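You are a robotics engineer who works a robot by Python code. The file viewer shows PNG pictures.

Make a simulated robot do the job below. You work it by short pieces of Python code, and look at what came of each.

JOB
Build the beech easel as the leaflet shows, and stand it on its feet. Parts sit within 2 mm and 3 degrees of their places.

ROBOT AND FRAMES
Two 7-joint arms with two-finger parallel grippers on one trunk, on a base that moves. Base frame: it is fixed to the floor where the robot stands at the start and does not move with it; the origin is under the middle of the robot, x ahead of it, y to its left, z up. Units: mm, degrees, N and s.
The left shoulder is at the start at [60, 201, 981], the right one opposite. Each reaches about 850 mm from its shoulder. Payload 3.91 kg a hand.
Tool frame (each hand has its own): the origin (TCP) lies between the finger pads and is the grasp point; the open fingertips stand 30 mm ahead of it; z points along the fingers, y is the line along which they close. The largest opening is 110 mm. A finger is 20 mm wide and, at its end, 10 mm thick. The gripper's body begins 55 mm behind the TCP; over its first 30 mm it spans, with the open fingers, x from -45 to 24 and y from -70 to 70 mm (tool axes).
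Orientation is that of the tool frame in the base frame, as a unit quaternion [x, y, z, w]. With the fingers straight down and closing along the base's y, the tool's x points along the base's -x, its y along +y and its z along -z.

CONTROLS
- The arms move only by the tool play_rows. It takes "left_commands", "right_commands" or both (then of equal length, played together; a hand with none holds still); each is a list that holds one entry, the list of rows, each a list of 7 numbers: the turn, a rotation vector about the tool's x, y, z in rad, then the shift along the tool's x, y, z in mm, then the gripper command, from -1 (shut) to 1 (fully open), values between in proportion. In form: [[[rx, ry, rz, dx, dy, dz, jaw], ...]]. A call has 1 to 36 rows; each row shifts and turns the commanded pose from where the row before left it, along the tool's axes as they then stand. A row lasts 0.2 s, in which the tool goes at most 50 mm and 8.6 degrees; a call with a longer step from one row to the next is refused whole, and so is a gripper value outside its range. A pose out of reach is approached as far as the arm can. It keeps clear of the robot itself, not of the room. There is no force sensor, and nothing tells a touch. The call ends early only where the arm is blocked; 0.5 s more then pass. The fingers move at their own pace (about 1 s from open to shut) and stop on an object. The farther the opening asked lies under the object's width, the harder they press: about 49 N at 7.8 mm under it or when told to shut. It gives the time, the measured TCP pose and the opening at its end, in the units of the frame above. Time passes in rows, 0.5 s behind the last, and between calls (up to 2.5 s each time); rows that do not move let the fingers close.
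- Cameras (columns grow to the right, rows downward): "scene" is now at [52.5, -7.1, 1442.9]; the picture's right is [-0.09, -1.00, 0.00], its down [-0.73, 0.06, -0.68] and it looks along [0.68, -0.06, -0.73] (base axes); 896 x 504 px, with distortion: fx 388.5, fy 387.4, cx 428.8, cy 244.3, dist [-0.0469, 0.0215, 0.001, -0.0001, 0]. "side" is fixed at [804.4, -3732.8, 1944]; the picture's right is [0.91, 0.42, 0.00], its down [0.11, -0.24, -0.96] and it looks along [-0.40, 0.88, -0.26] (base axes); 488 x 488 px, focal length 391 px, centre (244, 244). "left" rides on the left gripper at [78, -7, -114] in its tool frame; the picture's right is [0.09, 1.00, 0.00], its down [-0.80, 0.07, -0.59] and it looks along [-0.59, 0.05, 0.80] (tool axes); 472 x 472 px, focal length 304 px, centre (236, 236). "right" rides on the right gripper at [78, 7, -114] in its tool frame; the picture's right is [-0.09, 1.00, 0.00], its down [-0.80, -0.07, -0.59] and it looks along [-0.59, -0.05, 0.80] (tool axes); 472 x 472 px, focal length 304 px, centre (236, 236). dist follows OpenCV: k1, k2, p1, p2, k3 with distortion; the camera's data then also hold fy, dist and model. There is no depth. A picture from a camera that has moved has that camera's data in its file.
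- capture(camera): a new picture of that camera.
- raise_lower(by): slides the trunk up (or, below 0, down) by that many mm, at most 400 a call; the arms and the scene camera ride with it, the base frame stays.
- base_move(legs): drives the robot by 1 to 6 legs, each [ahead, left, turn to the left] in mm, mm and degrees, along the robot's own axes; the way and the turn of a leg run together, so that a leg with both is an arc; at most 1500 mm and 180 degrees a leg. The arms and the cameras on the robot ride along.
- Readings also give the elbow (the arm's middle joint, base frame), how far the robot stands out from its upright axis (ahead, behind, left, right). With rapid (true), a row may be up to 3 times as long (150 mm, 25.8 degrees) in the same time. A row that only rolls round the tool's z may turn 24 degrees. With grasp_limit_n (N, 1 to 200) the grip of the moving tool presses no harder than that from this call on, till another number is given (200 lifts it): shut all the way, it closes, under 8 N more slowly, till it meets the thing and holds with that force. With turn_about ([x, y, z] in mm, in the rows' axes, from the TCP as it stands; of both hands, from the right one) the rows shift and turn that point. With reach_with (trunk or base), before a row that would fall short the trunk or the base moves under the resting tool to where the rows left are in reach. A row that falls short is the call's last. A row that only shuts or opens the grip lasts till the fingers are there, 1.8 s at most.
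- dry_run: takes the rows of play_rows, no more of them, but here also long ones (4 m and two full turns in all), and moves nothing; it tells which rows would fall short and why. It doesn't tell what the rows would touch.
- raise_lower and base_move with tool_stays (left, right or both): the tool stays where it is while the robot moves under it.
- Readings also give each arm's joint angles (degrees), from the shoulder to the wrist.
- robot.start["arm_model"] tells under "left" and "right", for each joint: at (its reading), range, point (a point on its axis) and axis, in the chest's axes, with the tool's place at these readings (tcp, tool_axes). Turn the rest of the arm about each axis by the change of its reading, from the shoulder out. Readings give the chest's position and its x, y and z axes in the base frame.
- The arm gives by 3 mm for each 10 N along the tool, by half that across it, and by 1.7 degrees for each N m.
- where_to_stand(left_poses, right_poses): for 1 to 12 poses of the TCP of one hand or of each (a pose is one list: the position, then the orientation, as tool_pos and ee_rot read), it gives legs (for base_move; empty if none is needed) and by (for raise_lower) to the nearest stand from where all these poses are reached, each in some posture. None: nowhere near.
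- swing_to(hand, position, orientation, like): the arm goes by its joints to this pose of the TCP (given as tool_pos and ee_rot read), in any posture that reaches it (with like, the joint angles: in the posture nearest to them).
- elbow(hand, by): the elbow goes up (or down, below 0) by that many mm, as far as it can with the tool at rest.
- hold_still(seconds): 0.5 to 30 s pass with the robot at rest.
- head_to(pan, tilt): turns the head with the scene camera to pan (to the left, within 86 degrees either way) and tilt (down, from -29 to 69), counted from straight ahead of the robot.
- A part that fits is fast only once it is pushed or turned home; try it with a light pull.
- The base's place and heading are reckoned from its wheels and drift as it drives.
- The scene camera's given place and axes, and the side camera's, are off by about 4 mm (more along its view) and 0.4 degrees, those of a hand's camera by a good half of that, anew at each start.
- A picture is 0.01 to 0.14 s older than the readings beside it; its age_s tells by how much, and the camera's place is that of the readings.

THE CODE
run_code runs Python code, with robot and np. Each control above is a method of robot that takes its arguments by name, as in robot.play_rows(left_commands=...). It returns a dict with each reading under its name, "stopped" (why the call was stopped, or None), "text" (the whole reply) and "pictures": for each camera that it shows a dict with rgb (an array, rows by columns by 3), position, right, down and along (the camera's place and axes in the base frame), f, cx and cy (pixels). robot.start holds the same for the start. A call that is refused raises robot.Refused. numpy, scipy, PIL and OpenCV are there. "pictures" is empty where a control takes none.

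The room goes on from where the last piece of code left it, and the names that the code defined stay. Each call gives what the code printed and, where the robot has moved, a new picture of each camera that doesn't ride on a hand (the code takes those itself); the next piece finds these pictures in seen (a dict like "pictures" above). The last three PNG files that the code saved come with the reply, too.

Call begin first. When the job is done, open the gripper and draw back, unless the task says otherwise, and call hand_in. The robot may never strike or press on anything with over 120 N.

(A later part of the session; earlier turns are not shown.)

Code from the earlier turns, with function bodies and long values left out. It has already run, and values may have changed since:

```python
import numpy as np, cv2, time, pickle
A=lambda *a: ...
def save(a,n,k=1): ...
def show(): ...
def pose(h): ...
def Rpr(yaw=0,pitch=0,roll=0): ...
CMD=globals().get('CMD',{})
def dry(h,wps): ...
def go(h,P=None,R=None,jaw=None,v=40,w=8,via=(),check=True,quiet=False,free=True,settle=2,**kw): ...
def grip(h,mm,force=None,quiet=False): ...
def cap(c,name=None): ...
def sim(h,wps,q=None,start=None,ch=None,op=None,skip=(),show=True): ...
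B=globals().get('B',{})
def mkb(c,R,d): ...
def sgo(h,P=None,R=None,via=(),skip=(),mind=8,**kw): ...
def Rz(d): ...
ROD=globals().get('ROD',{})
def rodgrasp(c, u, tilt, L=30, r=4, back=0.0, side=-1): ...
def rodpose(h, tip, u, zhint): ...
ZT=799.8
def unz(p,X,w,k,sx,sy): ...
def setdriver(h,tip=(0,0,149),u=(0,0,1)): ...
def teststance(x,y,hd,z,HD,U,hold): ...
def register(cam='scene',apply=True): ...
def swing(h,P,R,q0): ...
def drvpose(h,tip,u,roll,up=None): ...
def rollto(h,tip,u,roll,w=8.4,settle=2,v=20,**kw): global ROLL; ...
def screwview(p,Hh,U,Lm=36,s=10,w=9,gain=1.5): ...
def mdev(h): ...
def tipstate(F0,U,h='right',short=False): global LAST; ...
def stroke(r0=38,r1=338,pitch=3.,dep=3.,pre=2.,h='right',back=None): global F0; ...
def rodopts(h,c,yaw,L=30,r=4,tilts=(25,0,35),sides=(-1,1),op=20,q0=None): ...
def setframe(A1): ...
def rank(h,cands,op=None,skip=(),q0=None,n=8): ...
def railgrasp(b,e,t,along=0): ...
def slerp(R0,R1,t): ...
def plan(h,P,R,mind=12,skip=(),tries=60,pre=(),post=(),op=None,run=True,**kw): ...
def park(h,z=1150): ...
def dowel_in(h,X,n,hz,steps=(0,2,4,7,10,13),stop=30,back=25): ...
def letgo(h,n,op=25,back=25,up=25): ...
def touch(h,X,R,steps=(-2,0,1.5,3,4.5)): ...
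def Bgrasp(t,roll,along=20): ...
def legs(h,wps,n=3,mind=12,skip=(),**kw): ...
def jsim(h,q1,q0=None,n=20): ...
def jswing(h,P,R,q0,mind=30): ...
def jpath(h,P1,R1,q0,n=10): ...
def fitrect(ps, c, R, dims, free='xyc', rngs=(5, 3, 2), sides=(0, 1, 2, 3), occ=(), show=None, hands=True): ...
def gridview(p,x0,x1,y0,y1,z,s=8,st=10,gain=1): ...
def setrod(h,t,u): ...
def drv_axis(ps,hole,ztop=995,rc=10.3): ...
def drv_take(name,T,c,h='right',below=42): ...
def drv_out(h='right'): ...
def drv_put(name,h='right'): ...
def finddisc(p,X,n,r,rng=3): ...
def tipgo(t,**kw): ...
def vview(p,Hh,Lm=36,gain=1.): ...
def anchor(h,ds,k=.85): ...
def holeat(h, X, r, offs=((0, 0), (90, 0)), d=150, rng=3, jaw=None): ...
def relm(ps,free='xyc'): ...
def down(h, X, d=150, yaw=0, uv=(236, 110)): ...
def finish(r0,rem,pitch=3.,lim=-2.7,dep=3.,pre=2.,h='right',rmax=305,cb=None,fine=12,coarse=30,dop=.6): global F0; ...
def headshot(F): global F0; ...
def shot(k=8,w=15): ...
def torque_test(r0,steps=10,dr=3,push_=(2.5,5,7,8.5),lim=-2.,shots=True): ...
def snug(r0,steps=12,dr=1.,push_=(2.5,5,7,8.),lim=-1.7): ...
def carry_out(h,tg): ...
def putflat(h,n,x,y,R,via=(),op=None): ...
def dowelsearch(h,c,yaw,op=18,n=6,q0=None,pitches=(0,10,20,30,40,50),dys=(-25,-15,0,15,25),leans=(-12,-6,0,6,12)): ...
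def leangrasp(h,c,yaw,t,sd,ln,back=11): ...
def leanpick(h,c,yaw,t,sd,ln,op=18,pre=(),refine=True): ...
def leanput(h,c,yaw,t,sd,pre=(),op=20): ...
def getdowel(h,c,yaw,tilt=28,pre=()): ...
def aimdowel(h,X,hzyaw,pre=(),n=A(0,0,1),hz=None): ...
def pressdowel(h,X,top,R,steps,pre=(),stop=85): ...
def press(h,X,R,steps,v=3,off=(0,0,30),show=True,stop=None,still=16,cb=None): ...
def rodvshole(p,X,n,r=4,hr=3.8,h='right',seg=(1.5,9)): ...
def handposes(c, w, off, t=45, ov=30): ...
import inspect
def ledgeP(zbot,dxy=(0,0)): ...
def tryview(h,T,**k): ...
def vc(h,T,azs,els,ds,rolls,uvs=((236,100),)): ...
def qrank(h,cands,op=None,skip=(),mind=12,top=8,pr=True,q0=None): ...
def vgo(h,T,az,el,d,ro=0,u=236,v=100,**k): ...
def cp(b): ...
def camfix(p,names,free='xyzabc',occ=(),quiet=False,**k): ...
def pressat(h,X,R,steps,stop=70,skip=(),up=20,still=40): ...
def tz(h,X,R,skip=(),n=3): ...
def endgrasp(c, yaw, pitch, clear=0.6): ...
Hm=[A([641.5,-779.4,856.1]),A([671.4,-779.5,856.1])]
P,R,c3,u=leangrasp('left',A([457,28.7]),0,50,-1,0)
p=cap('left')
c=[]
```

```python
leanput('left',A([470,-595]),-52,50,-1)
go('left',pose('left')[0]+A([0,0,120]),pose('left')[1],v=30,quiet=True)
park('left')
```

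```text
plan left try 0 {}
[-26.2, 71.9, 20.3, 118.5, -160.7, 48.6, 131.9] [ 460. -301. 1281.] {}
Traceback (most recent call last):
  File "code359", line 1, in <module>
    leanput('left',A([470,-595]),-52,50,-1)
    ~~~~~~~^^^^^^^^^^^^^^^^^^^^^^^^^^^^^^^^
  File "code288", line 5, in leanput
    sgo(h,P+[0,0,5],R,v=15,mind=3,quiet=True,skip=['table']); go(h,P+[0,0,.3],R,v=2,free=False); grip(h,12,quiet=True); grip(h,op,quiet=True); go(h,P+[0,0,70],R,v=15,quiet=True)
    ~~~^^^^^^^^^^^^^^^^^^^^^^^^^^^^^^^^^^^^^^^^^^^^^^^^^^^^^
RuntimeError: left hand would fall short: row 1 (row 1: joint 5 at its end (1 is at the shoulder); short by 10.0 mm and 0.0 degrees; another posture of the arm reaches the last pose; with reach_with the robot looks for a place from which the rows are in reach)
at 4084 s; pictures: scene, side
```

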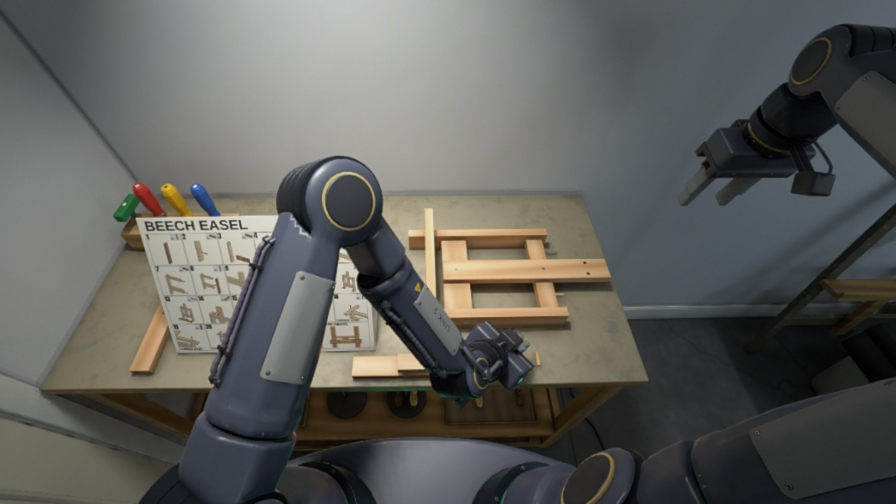

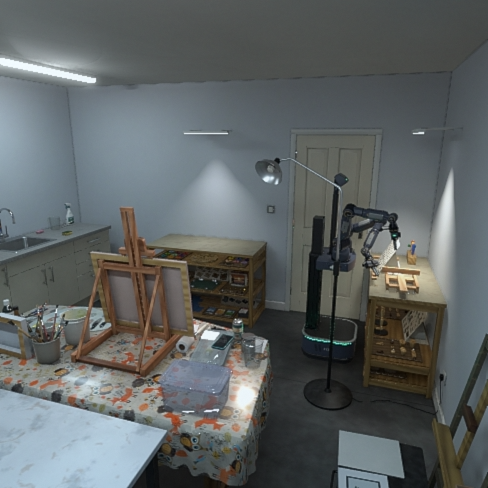

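```python
Pc,Rc=CMD['left'][0].copy(),CMD['left'][1].copy()
try:
    go('left',Pc+A([0,0,110]),Rc,v=30)
except Exception as e: print(e)
show()
```

```text
left at [ 458.  -577.2 1006.2] err [0.7 1.2 1. ] rot [ 0.  -0.1 -0.1] open 6.2 elb [ 391. -260. 1383.] 
left [ 457.968 -577.155 1006.2  ] z [ 0.475 -0.602 -0.642] x [-0.391  0.509 -0.767] open 6.2 q [-32.5, 50.7, 21.9, 121.9, -142.0, 34.9, 124.8]
right [ 559.622 -831.436 1199.3  ] z [ 0.173  0.005 -0.985] x [-0.985 -0.002 -0.173] open 49.9 q [41.6, 13.4, 30.5, 78.2, -24.0, 76.3, -12.9]
at 4085 s; pictures: scene, side
```

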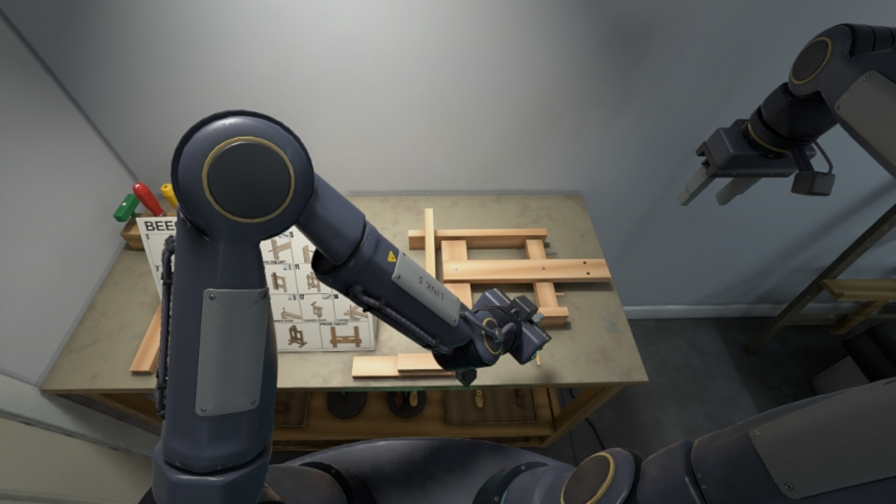

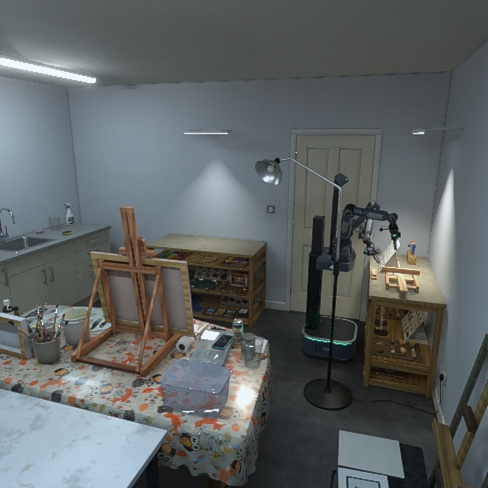

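```python
go('left',Pc+A([0,0,170]),Rc,v=30,quiet=True)
r=jswing('left',Pc+A([0,0,150]),Rc,[-48,50,-4,118,1,-25,-14]); show()
P,R,c3,u=leangrasp('left',A([470,-595]),-52,50,-1,0)
sgo('left',P+A([0,0,60]),R,v=30,mind=10)
anchor('left',[mdev('left')],0.7)
sgo('left',P+A([0,0,5]),R,v=15,mind=3,skip=['table'])
go('left',P+A([0,0,0.3]),R,v=2,free=False); grip('left',12); grip('left',20)
go('left',P+A([0,0,70]),R,v=15)
p=cap('left'); save(p['rgb'],'o.png',2)
```

```text
jswing [-63.  42. -12. 121.  15. -17. -16.] 0.0 {}
Traceback (most recent call last):
  File "code361", line 2, in <module>
    r=jswing('left',Pc+A([0,0,150]),Rc,[-48,50,-4,118,1,-25,-14]); show()
  File "code163", line 10, in jswing
    r=upd(robot.swing_to(hand=h,position=toB(P).tolist(),orientation=quat(WB['R'].T@R),like=q.tolist()))
          ~~~~~~~~~~~~~~^^^^^^^^^^^^^^^^^^^^^^^^^^^^^^^^^^^^^^^^^^^^^^^^^^^^^^^^^^^^^^^^^^^^^^^^^^^^^^^
Refused: it found no way there; nothing moved
at 4087 s; pictures: scene, side
```

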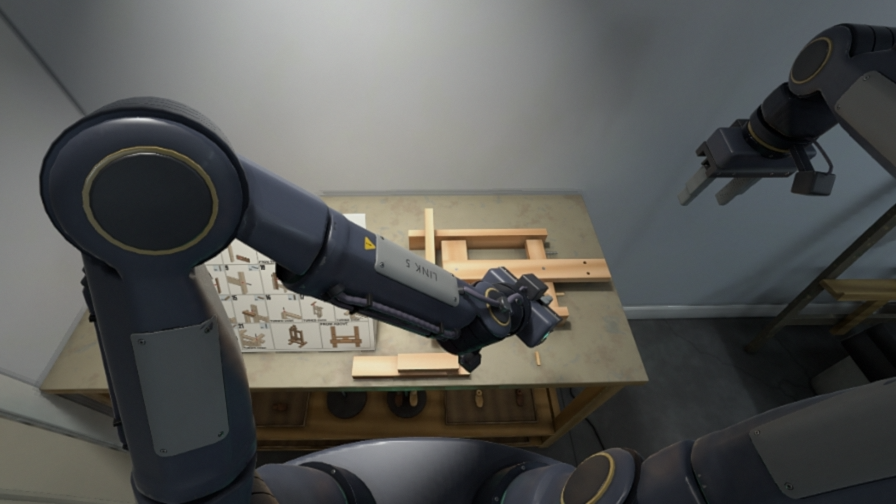

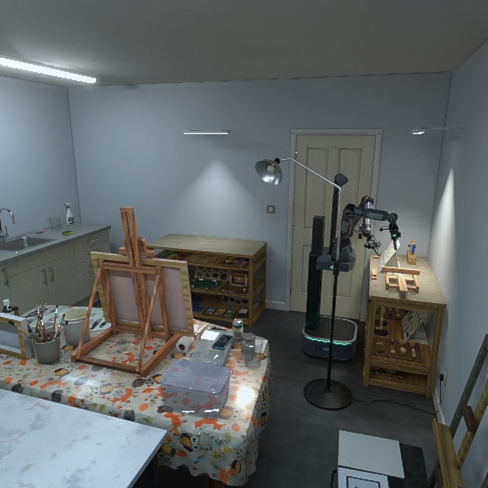

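```python
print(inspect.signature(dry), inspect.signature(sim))
for yaw in (-45,-35,-25,-15):
    P,R,c3,u=leangrasp('left',A([470,-590]),yaw,50,-1,0)
    try:
        r=plan('left',P+A([0,0,60]),R,run=False,post=[],tries=1,mind=10)
    except Exception as e: print(e); continue
    wps=[(P+A([0,0,150]),R),(P+A([0,0,60]),R),(P+A([0,0,1]),R)]
    print(yaw, dry('left',wps))
    print(sim('left',wps))
```

```text
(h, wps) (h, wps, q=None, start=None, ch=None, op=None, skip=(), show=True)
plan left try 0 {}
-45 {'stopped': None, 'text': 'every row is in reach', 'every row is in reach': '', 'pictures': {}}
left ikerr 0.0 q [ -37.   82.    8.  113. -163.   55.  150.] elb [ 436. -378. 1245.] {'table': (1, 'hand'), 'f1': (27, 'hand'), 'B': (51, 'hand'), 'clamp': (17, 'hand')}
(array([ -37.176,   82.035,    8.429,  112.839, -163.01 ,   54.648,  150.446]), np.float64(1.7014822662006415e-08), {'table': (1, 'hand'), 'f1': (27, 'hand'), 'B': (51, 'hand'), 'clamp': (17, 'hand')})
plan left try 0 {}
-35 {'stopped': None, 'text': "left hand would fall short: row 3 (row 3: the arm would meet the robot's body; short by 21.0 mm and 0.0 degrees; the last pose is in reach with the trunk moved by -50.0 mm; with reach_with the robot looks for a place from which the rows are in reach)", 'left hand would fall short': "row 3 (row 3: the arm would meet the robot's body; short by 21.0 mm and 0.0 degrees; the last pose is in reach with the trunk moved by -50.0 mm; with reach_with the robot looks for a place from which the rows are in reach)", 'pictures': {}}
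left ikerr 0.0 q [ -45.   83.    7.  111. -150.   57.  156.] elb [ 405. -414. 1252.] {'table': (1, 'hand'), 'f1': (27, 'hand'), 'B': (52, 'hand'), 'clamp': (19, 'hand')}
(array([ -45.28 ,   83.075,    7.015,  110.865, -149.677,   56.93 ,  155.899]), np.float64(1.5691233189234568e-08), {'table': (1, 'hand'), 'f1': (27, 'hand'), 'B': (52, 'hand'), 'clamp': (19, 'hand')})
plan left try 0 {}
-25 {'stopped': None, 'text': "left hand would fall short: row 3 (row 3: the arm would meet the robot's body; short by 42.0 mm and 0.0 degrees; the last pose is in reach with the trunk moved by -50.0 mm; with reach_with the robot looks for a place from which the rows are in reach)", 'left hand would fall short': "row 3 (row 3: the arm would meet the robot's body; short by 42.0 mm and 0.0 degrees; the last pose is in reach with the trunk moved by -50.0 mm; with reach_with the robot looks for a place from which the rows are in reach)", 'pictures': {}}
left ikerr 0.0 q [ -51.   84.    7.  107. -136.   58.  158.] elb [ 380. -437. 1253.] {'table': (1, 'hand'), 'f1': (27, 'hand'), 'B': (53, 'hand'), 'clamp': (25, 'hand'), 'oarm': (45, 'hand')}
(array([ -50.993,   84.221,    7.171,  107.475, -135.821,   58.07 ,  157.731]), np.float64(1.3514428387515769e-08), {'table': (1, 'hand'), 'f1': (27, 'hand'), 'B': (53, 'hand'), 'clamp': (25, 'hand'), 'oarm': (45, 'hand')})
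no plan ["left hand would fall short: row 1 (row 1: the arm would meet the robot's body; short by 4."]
at 4087 s; pictures: scene, side
```

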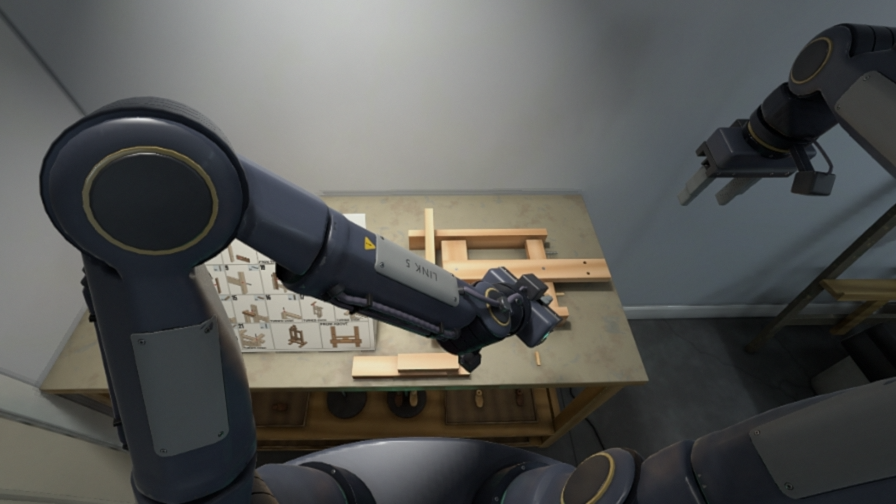

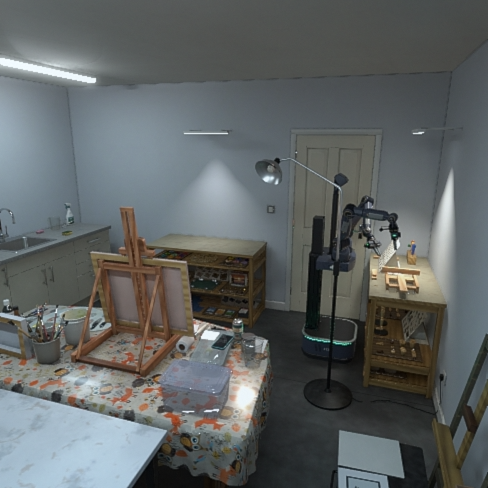

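```python
P,R,c3,u=leangrasp('left',A([475,-592]),-45,50,-1,0)
sgo('left',P+A([0,0,60]),R,via=[(P+A([0,0,150]),R)],v=30,mind=10)
anchor('left',[mdev('left')],0.7)
sgo('left',P+A([0,0,5]),R,v=15,mind=3,skip=['table'])
go('left',P+A([0,0,0.3]),R,v=2,free=False); grip('left',12); grip('left',20)
go('left',P+A([0,0,70]),R,v=15)
p=cap('left'); save(p['rgb'],'o.png',2)
go('left',P+A([0,0,180]),R,v=30,quiet=True)
park('left')
```

```text
left at [ 459.8 -576.7  886.7] err [-0.7  0.8 -0. ] rot [ 0.  -0.1 -0.2] open 6.2 elb [ 449. -325. 1279.] 
left at [ 460.8 -576.5  833.8] err [0.3 0.9 2.1] rot [ 0.  -0.   0.2] open 6.2 elb [ 461. -344. 1231.] 
left at [ 461.8 -577.2  828.1] err [1.3 0.3 1.1] rot [ 0.  -0.   0.2] open 6.2 elb [ 465. -344. 1222.] 
left opening 12.1 dev [1.2 0.3 1.4] [0.1 0.1 0.2]
left opening 20.3 dev [-0.2 -0.2  1.3] [0.2 0.1 0.2]
left at [ 460.5 -576.9  896.8] err [-0.   0.6  0.1] rot [0.2 0.1 0.2] open 20.3 elb [ 442. -320. 1292.] 
plan left try 0 {}
left home None [-9.2, -11.0, 5.1, 113.4, -21.5, 73.4, 18.2]
at 4102 s; pictures: scene, side, o.png
```

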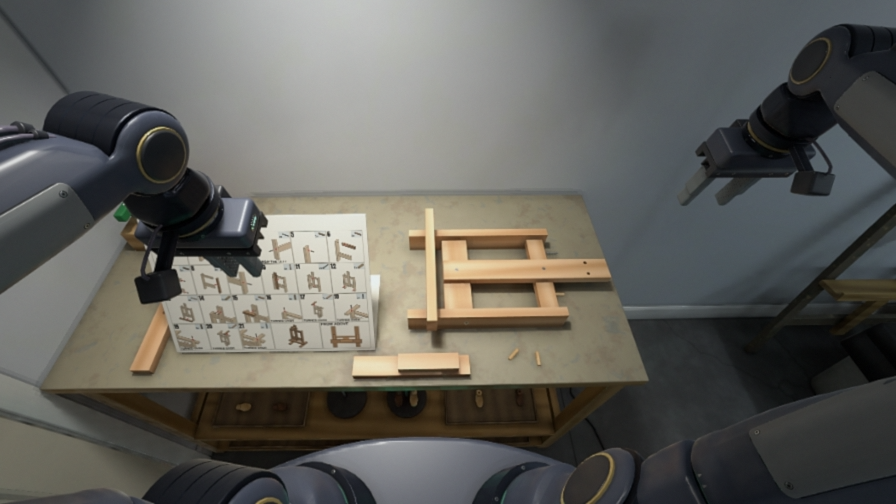

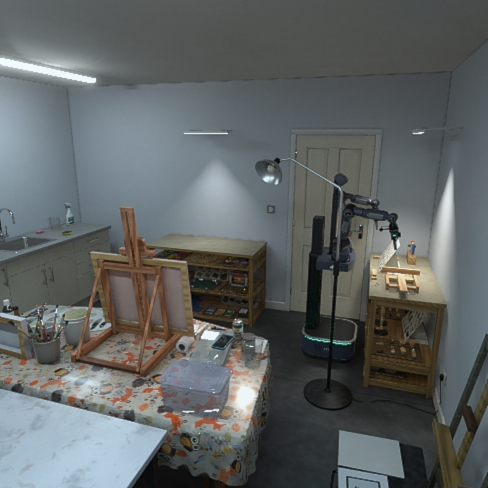

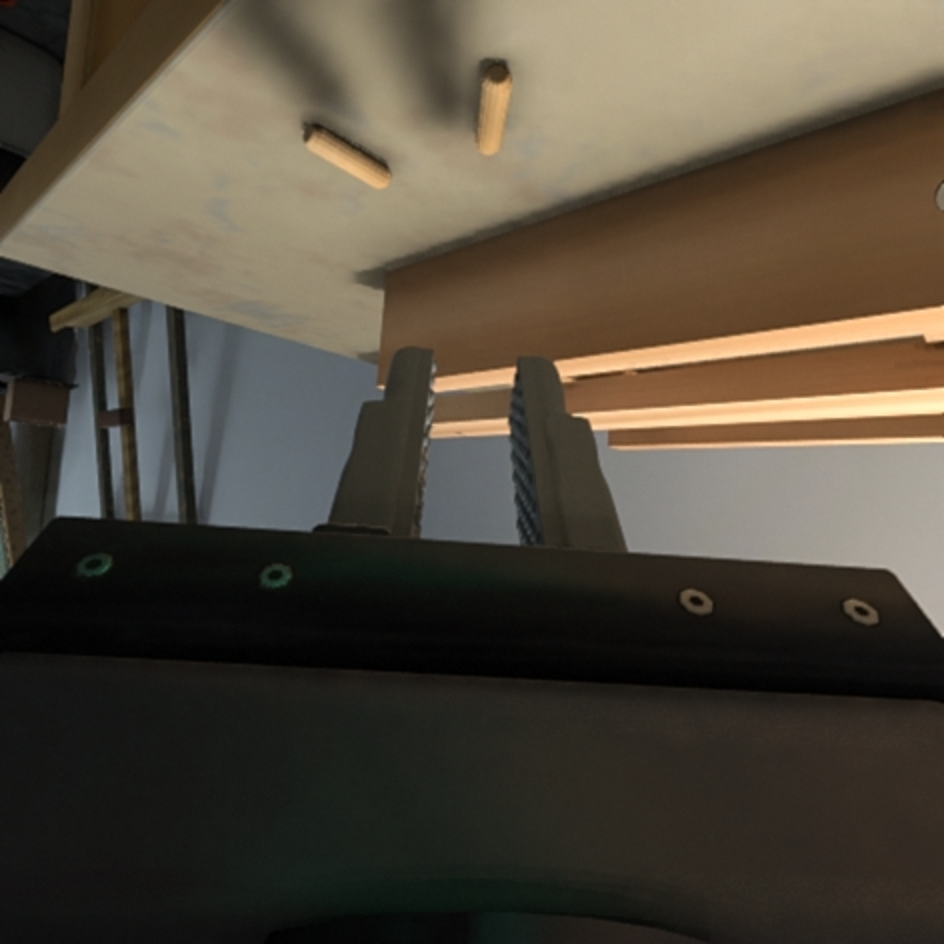

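```python
park('right')
r=getdowel('right',A([465,-640.5]),1)
print(type(r), ROD['right'])
if r is not None: save(r,'z.png')
c=[]
for hy in (0,20,40,60,90):
    P,R=rodpose('right',Hm[1]+A([0,0,3]),A([0,0,-1.]),Rz(hy)@A([1.,0,0]))
    c.append((hy,P,R)); print(hy,P,R[:,2],R[:,0])
rank('right',c,op=7)
```

```text
right home None [-8.7, -10.5, 6.2, 113.4, -21.6, 73.1, 18.5]
plan right try 0 {}
[32.7, 42.3, 14.4, 143.8, -159.8, 40.8, 128.5] [ 349. -806. 1325.] {}
dowel 466.33 -640.5 0.0
pick dev [-0.3 -0.1  1.9] width 6.2 6.2
<class 'numpy.ndarray'> {'tip': array([-18.366,   0.   ,  40.552]), 'u': array([-0.883,  0.   ,  0.469]), 'L': 30, 'r': 4}
0 [ 644.217 -779.5    894.355] [ 0.883  0.    -0.469] [ 0.469 -0.     0.883]
20 [ 645.856 -788.797  894.355] [ 0.83   0.302 -0.469] [0.441 0.161 0.883]
40 [ 650.577 -796.973  894.355] [ 0.676  0.568 -0.469] [0.36  0.302 0.883]
60 [ 657.808 -803.041  894.355] [ 0.441  0.765 -0.469] [0.235 0.407 0.883]
90 [ 671.4   -806.683  894.355] [ 0.     0.883 -0.469] [0.    0.469 0.883]
right 0 0.9 {'mast': (16, 'hand'), 'B': (31, 'hand'), 'lamp': (39, 'upper')} [83, 83, 69, 109, -164, 31, -114] [197, -928, 1058]
right 20 0.0 {'mast': (16, 'hand'), 'B': (45, 'hand'), 'urail': (64, 'hand')} [42, 50, 1, 99, 104, 41, 14] [350, -842, 1276]
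right 40 0.0 {'mast': (16, 'hand'), 'table': (72, 'hand'), 'urail': (81, 'hand')} [43, 54, 0, 82, 69, 52, 37] [358, -849, 1254]
right 60 0.0 {'mast': (16, 'hand'), 'table': (72, 'hand'), 'urail': (85, 'hand')} [42, 62, -1, 62, 49, 71, 48] [380, -847, 1213]
right 90 157.9 {'mast': (16, 'hand'), 'table': (59, 'fore'), 'urail': (91, 'hand')} [37, 100, 4, 2, 33, 115, 65] [424, -775, 1005]
at 4112 s; pictures: scene, side, z.png
```

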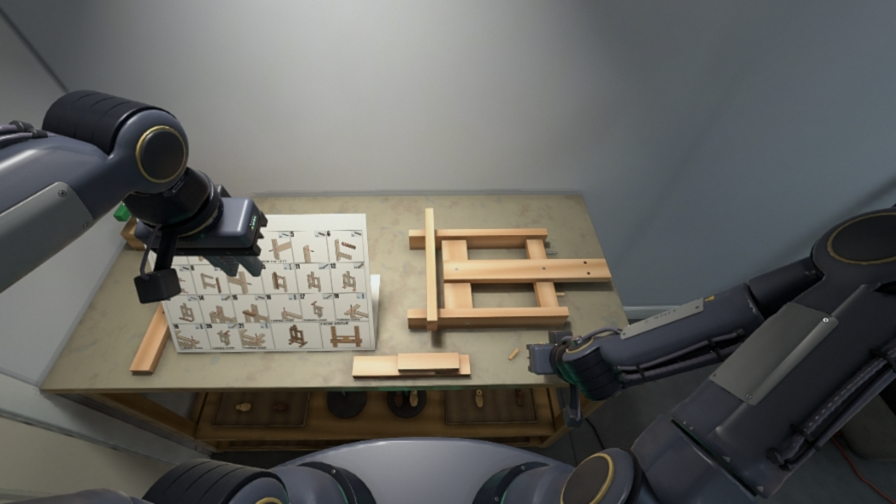

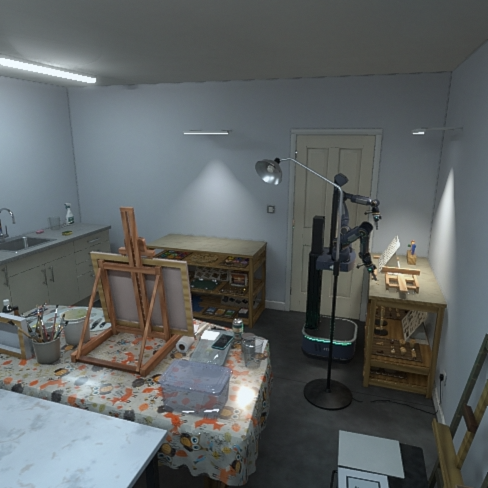

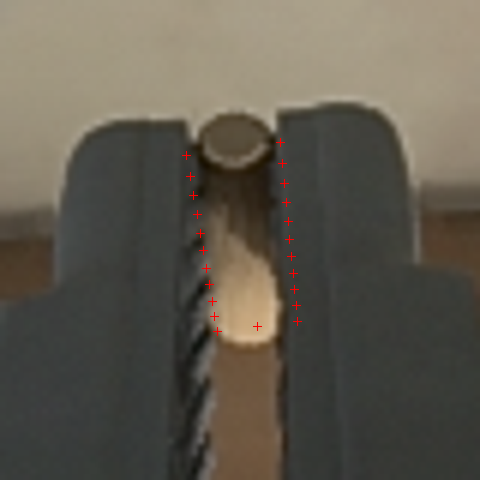

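```python
go('right',pose('right')[0]+A([0,-20,120]),CMD['right'][1],v=30,quiet=True)
r=aimdowel('right',Hm[1],50,pre=[(A([560,-780,1080]),Rpr(80,40)@Rz(90))])
print(r if not isinstance(r,tuple) else [x if np.size(x)<10 else type(x) for x in r])
p=cap('right'); save(p['rgb'],'o.png',2); show()
```

```text
plan right try 0 {'mast': (23, 'hand')}
[56.3, 31.5, 36.1, 80.3, 2.0, 76.4, -17.1] [ 258. -838. 1349.] {}
[58.9, 51.5, 19.9, 74.8, 37.7, 59.4, 54.3] [ 294. -887. 1250.] {}
[59.3, 56.8, 19.3, 72.4, 37.5, 58.3, 51.1] [ 304. -896. 1224.] {'mast': (23, 'hand')}
hole [ 671.28 -778.88  856.1 ] 3.1999999999999997 0.47
hole [ 671.28 -778.88  856.1 ] 3.1999999999999997 0.47
[array([ 671.275, -778.875,  856.1  ]), array([0.643, 0.766, 0.   ]), <class 'numpy.ndarray'>]
left [ 441.269 -173.34  1200.6  ] z [ 0.174 -0.006 -0.985] x [-0.985  0.017 -0.174] open 20.3 q [-9.2, -11.1, 5.2, 113.3, -21.5, 73.7, 18.2]
right [ 620.397 -840.905  900.6  ] z [ 0.564  0.678 -0.472] x [0.302 0.363 0.882] open 6.2 q [59.3, 57.0, 19.2, 71.9, 37.4, 58.7, 51.3]
at 4121 s; pictures: scene, side, o.png
```

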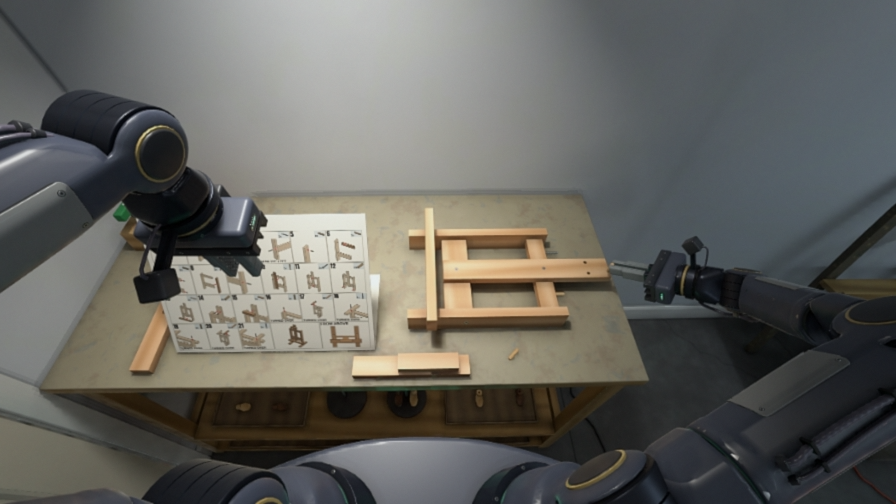

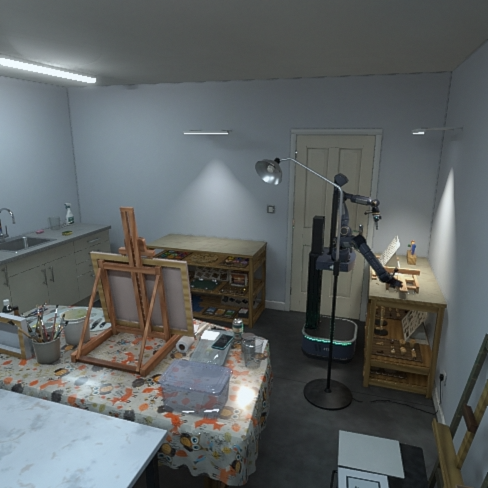

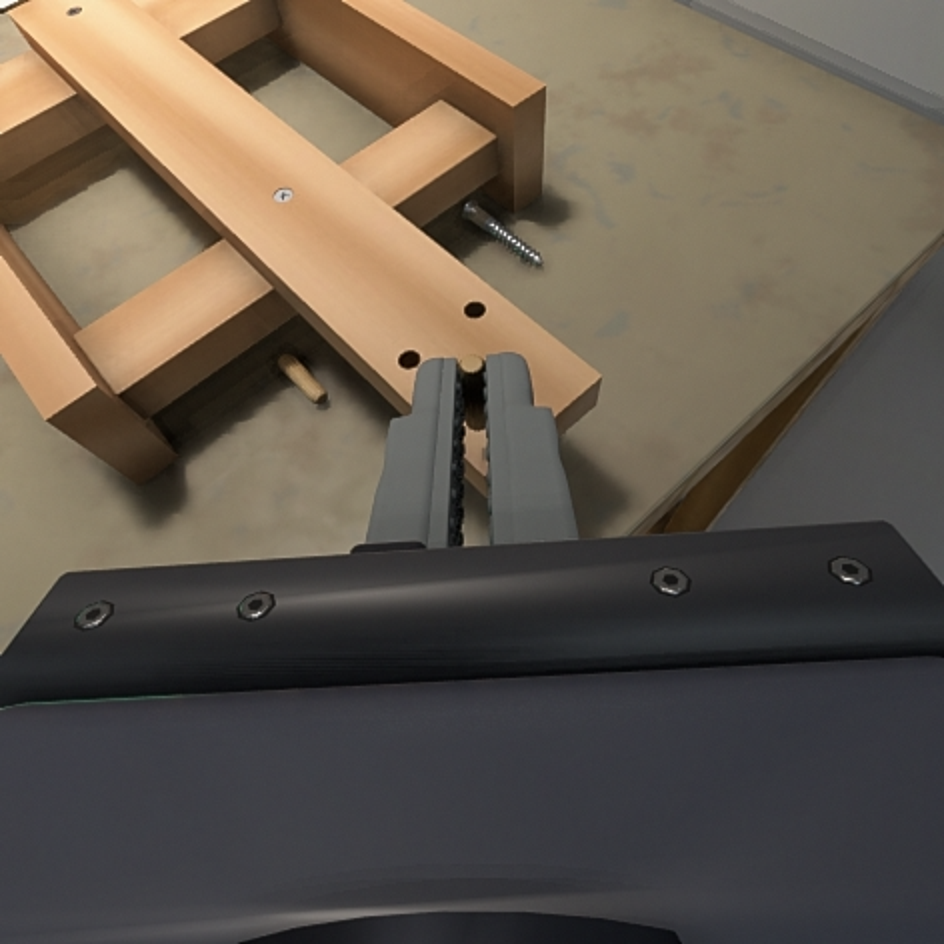

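```python
Xh,hz,_=r
grip('left',0)
Xd=A([656,-492,856.0])
c=[((yw_,pt),Xd-Rpr(yw_,pt)@A([0,0,30]),Rpr(yw_,pt)) for yw_ in (-30,-60,-90) for pt in (0,10)]
rank('left',c,op=0,skip=('mast',))
```

```text
left opening 0.0 dev [-0.1  0.   0.5] [ 0.1 -0.   0. ]
left (-30, 0) 0.0 {'lrail': (19, 'hand'), 'ledge': (39, 'hand'), 'table': (56, 'hand')} [-27, 76, 1, 59, -23, 57, 13] [463, -314, 1260]
left (-30, 10) 0.0 {'lrail': (17, 'hand'), 'ledge': (34, 'hand'), 'table': (54, 'hand')} [-27, 70, 1, 72, -29, 40, 19] [455, -299, 1288]
left (-60, 0) 0.0 {'lrail': (19, 'hand'), 'ledge': (40, 'hand'), 'table': (56, 'hand')} [-26, 76, 2, 59, -24, 57, -17] [464, -312, 1259]
left (-60, 10) 0.0 {'lrail': (17, 'hand'), 'ledge': (34, 'hand'), 'table': (54, 'hand')} [-23, 70, 3, 70, -23, 42, -18] [463, -284, 1282]
left (-90, 0) 0.0 {'lrail': (19, 'hand'), 'ledge': (51, 'hand'), 'table': (56, 'hand')} [-26, 76, 3, 59, -25, 58, -46] [466, -310, 1258]
left (-90, 10) 0.0 {'lrail': (17, 'hand'), 'ledge': (42, 'hand'), 'table': (54, 'hand')} [-21, 72, 4, 65, -18, 48, -53] [471, -279, 1270]
at 4123 s; pictures: scene, side
```

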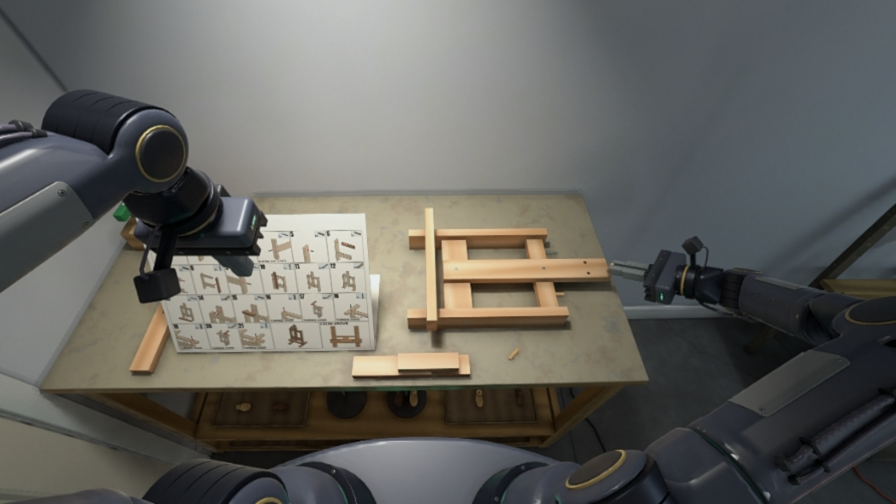

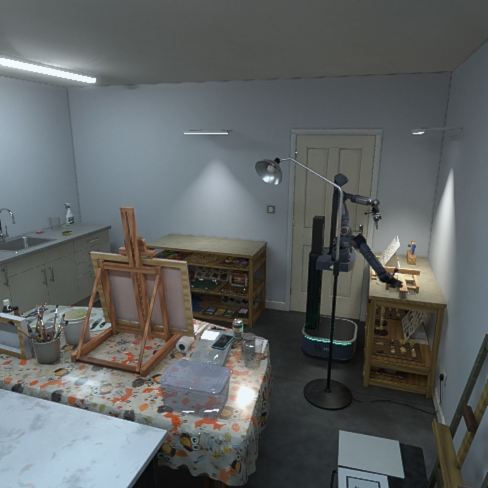

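```python
Rd=Rpr(-85,0); Pd=Xd-Rd@A([0,0,30])
def holddown(F=25):
    plan('left',Pd+A([0,0,70]),Rd,op=0)
    anchor('left',[mdev('left')],0.7)
    sgo('left',Pd+A([0,0,5]),Rd,v=20,skip=('mast',),quiet=True)
    go('left',Pd-A([0,0,F*0.3]),Rd,v=4,free=False)
def unhold():
    go('left',Pd+A([0,0,5]),Rd,v=6,free=False,quiet=True)
    go('left',Pd+A([0,0,110]),Rd,v=30,quiet=True)
holddown(25)
r=dowel_in('right',Xh,A([0,0,1.]),hz,steps=(0,2,4,6,8,10,12),stop=25)
p=cap('right'); save(p['rgb'],'o.png',2)
```

```text
plan left try 0 {}
left at [ 656.4 -493.   886.1] err [ 0.4 -1.   7.6] rot [ 0.2 -0.  -0.1] open 0.0 elb [ 479. -281. 1246.] 
cmd 0.0 went 0.3 F~-3 lat [ 0.4 -1.3  0. ] rot [-0.1  0.   0.1] 6.2
cmd 2.0 went 1.7 F~1 lat [ 0.1 -0.6  0. ] rot [-0.   0.1  0.1] 6.2
cmd 4.0 went 3.2 F~6 lat [1.1 0.4 0. ] rot [ 0.  -0.   0.1] 6.2
cmd 6.0 went 5.1 F~5 lat [ 0.3 -0.7  0. ] rot [-0.1 -0.2  0. ] 6.2
cmd 8.0 went 5.4 F~14 lat [-0.5 -1.   0. ] rot [ 0.2 -0.3  0.1] 6.2
cmd 10.0 went 5.8 F~23 lat [ 0.  -1.5  0. ] rot [ 0.3 -0.4  0.2] 6.2
cmd 12.0 went 7.6 F~24 lat [-0.3 -1.4  0. ] rot [ 0.4 -0.6  0.1] 6.2
went 7.6 dev [ 0.5 -2.   0.8] [ 0.1 -0.2  0. ]
at 4138 s; pictures: scene, side, o.png
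```

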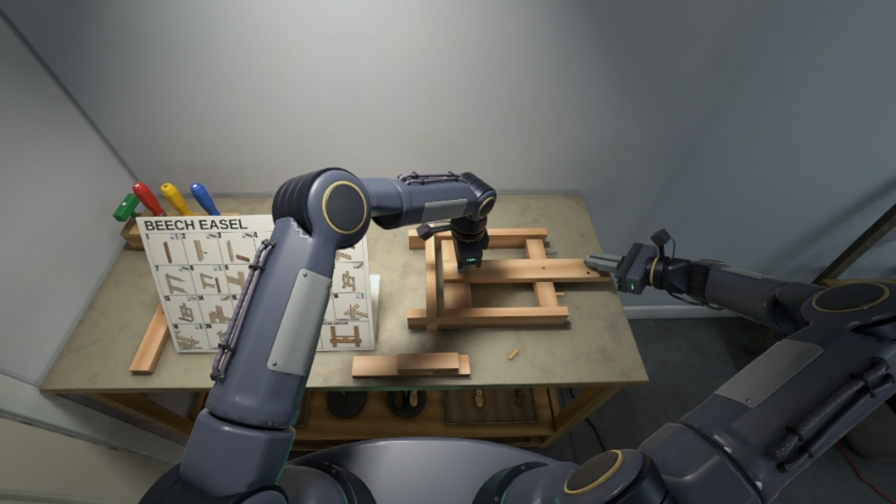

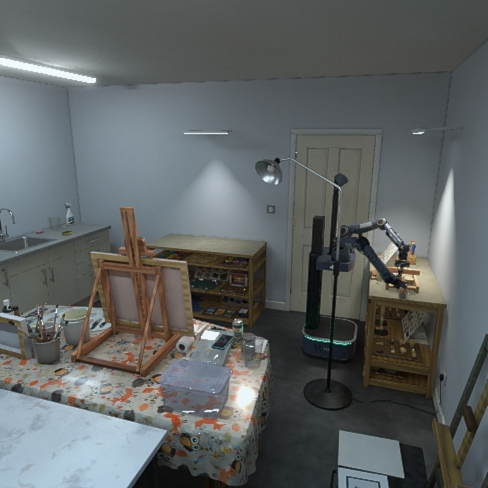

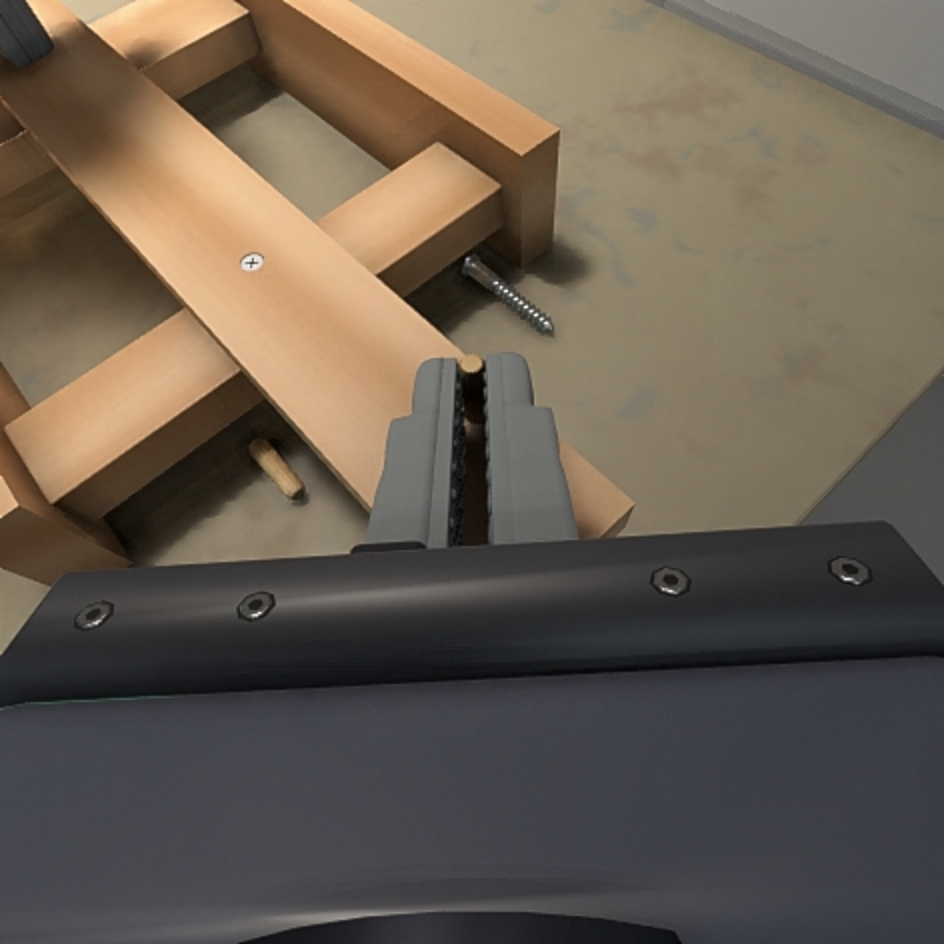

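```python
letgo('right',A([0,0,1.]))
p=cap('right'); save(p['rgb'],'o.png',2)
B['d1']=mkb(A([Xh[0],Xh[1],856+11]),np.eye(3),A([8.,8,23])) if len(inspect.signature(mkb).parameters)==3 else None
print(B['d1'])
unhold(); park('left')
go('right',CMD['right'][0]+A([-30,0,120]),CMD['right'][1],v=30,quiet=True)
c=[]
for yaw in (-45,135):
    r=rodgrasp(A([475,-592,ZT+4]),Rz(yaw)@A([1.,0,0]),28); c.append((yaw,r[0],r[1]))
rank('right',c,op=20,skip=('table',))
```

```text
{'c': array([ 671.275, -778.875,  867.   ]), 'R': array([[1., 0., 0.],
       [0., 1., 0.],
       [0., 0., 1.]]), 'd': array([ 8.,  8., 23.])}
plan left try 0 {}
left home None [-8.8, -10.9, 5.6, 113.4, -21.7, 73.6, 18.2]
right -45 0.0 {'clamp': (41, 'hand'), 'B': (46, 'hand'), 'f1': (51, 'hand')} [7, 65, 19, 130, -119, 66, 164] [466, -693, 1254]
right 135 0.0 {'B': (8, 'hand'), 'urail': (36, 'hand'), 'mast': (38, 'hand')} [18, 55, 4, 100, -12, 45, -137] [425, -752, 1284]
at 4149 s; pictures: scene, side, o.png
```

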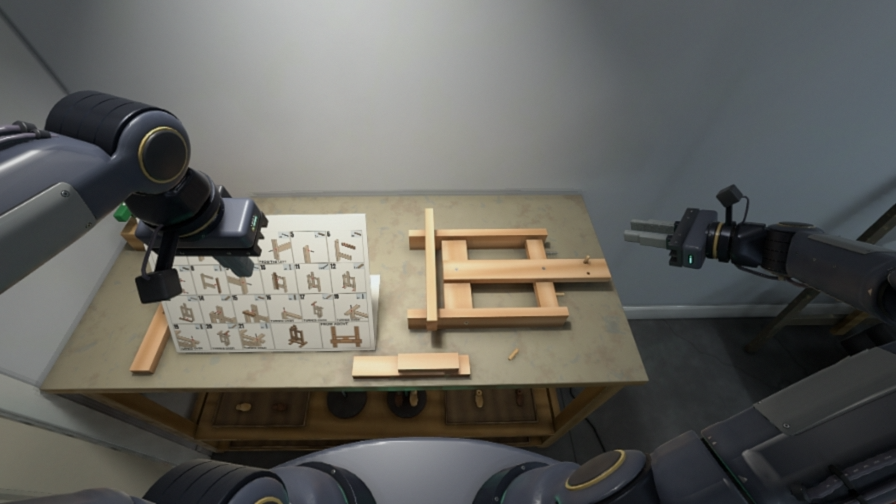

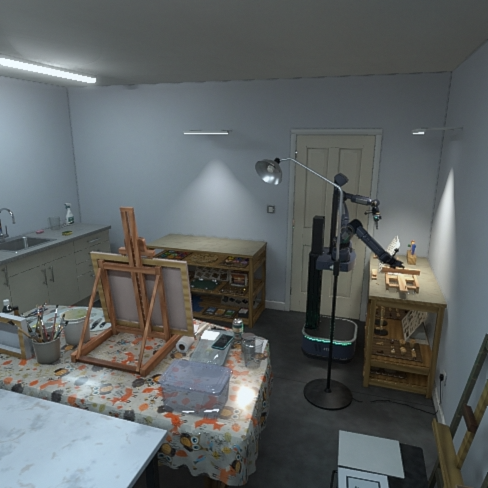

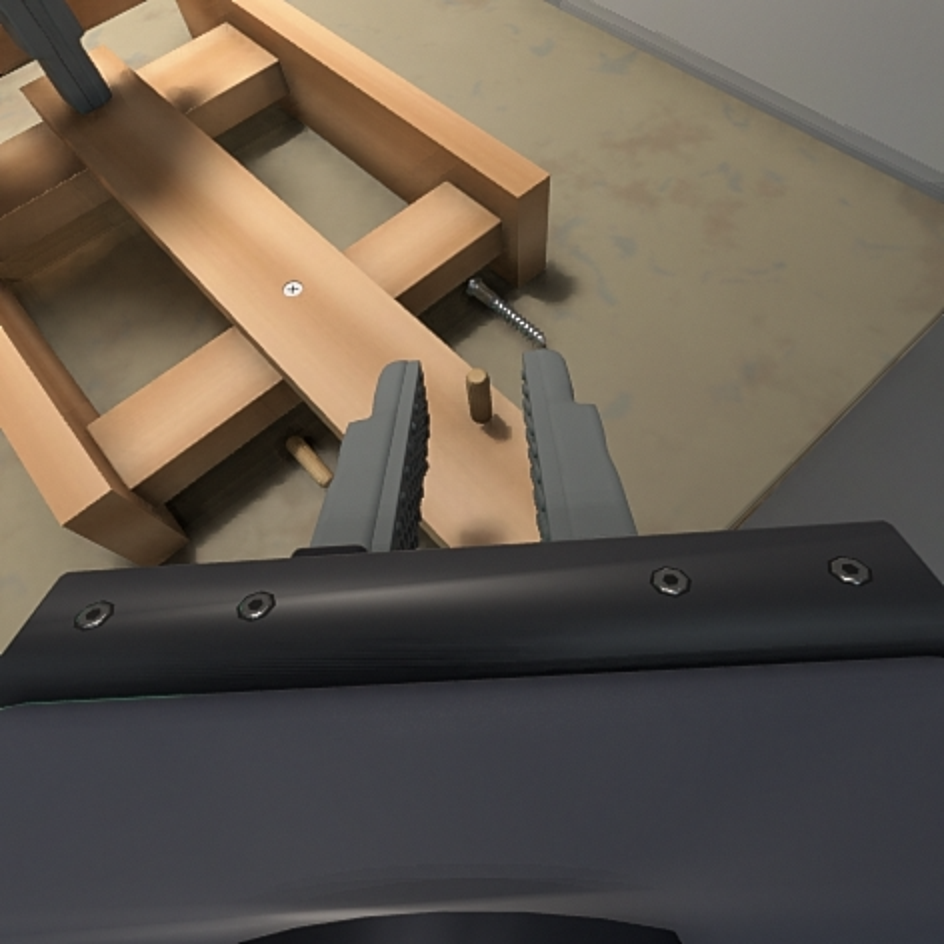

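```python
plan('right',A([520,-720,1080]),Rpr(80,40)@Rz(90))
park('right')
r=getdowel('right',A([475,-592]),-45)
if r is not None: save(r,'z.png')
show()
```

```text
plan right try 0 {}
plan right try 0 {}
right home None [-9.1, -10.5, 5.7, 113.3, -21.6, 73.2, 18.4]
plan right try 0 {}
[-14.6, 51.7, 1.0, 134.2, -109.5, 46.7, 166.9] [ 420. -614. 1351.] {}
dowel 474.33 -589.67 135.0
pick dev [ 1.2 -0.6  0.4] width 6.1 6.1
left [ 442.53  -171.325 1200.   ] z [ 0.17  -0.002 -0.985] x [-0.985  0.02  -0.17 ] open 0.0 q [-8.8, -10.9, 5.7, 113.3, -21.7, 73.7, 18.2]
right [ 459.884 -575.457  876.5  ] z [ 0.329 -0.331 -0.885] x [-0.624  0.627 -0.467] open 6.1 q [-7.4, 52.5, 9.1, 133.7, -108.8, 52.5, 163.7]
at 4165 s; pictures: scene, side, z.png
```

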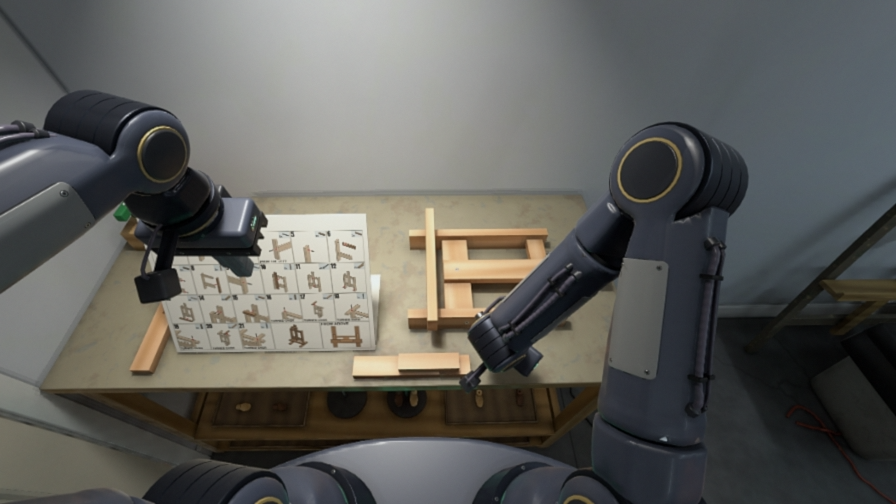

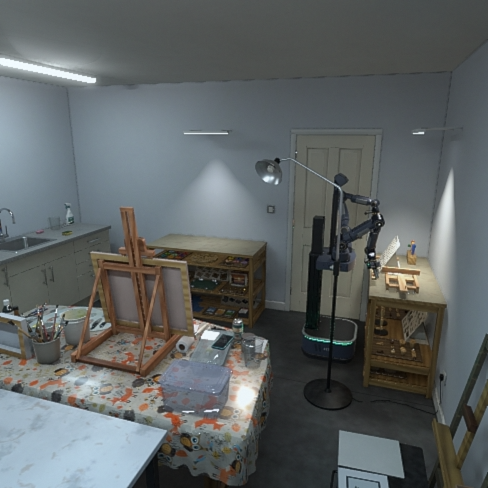

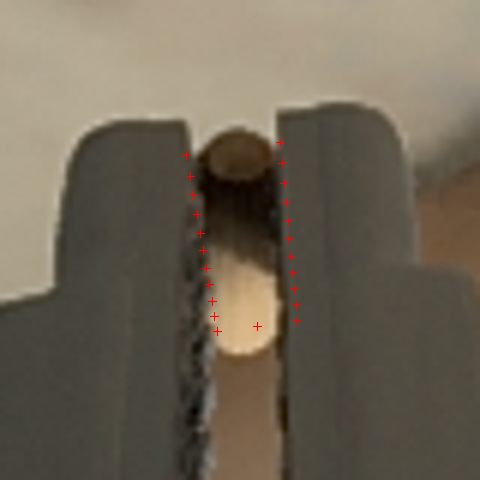

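```python
go('right',CMD['right'][0]+A([0,-20,120]),CMD['right'][1],v=30,quiet=True)
Xh2,hz,_=aimdowel('right',Hm[0],50,pre=[(A([480,-700,1060]),Rpr(10,10)),(A([560,-780,1080]),Rpr(80,40)@Rz(90))])
p=cap('right'); save(p['rgb'],'o.png',2)
print(Xh2-Xh)
```

```text
plan right try 0 {'mast': (27, 'hand')}
[24.0, 5.7, 15.0, 119.6, -25.3, 44.6, -5.7] [ 191. -728. 1443.] {}
[43.3, 27.9, 15.2, 81.1, 13.1, 76.6, -25.5] [ 276. -805. 1376.] {}
[51.5, 47.5, 2.3, 80.1, 52.1, 65.7, 43.5] [ 314. -866. 1279.] {}
[52.6, 53.2, 2.5, 77.4, 52.5, 64.5, 40.3] [ 322. -874. 1248.] {'mast': (25, 'hand')}
hole [ 640.62 -779.9   856.1 ] 3.1999999999999997 0.47
hole [ 640.62 -779.9   856.1 ] 3.1999999999999997 0.47
[-30.65   -1.025   0.   ]
at 4176 s; pictures: scene, side, o.png
```

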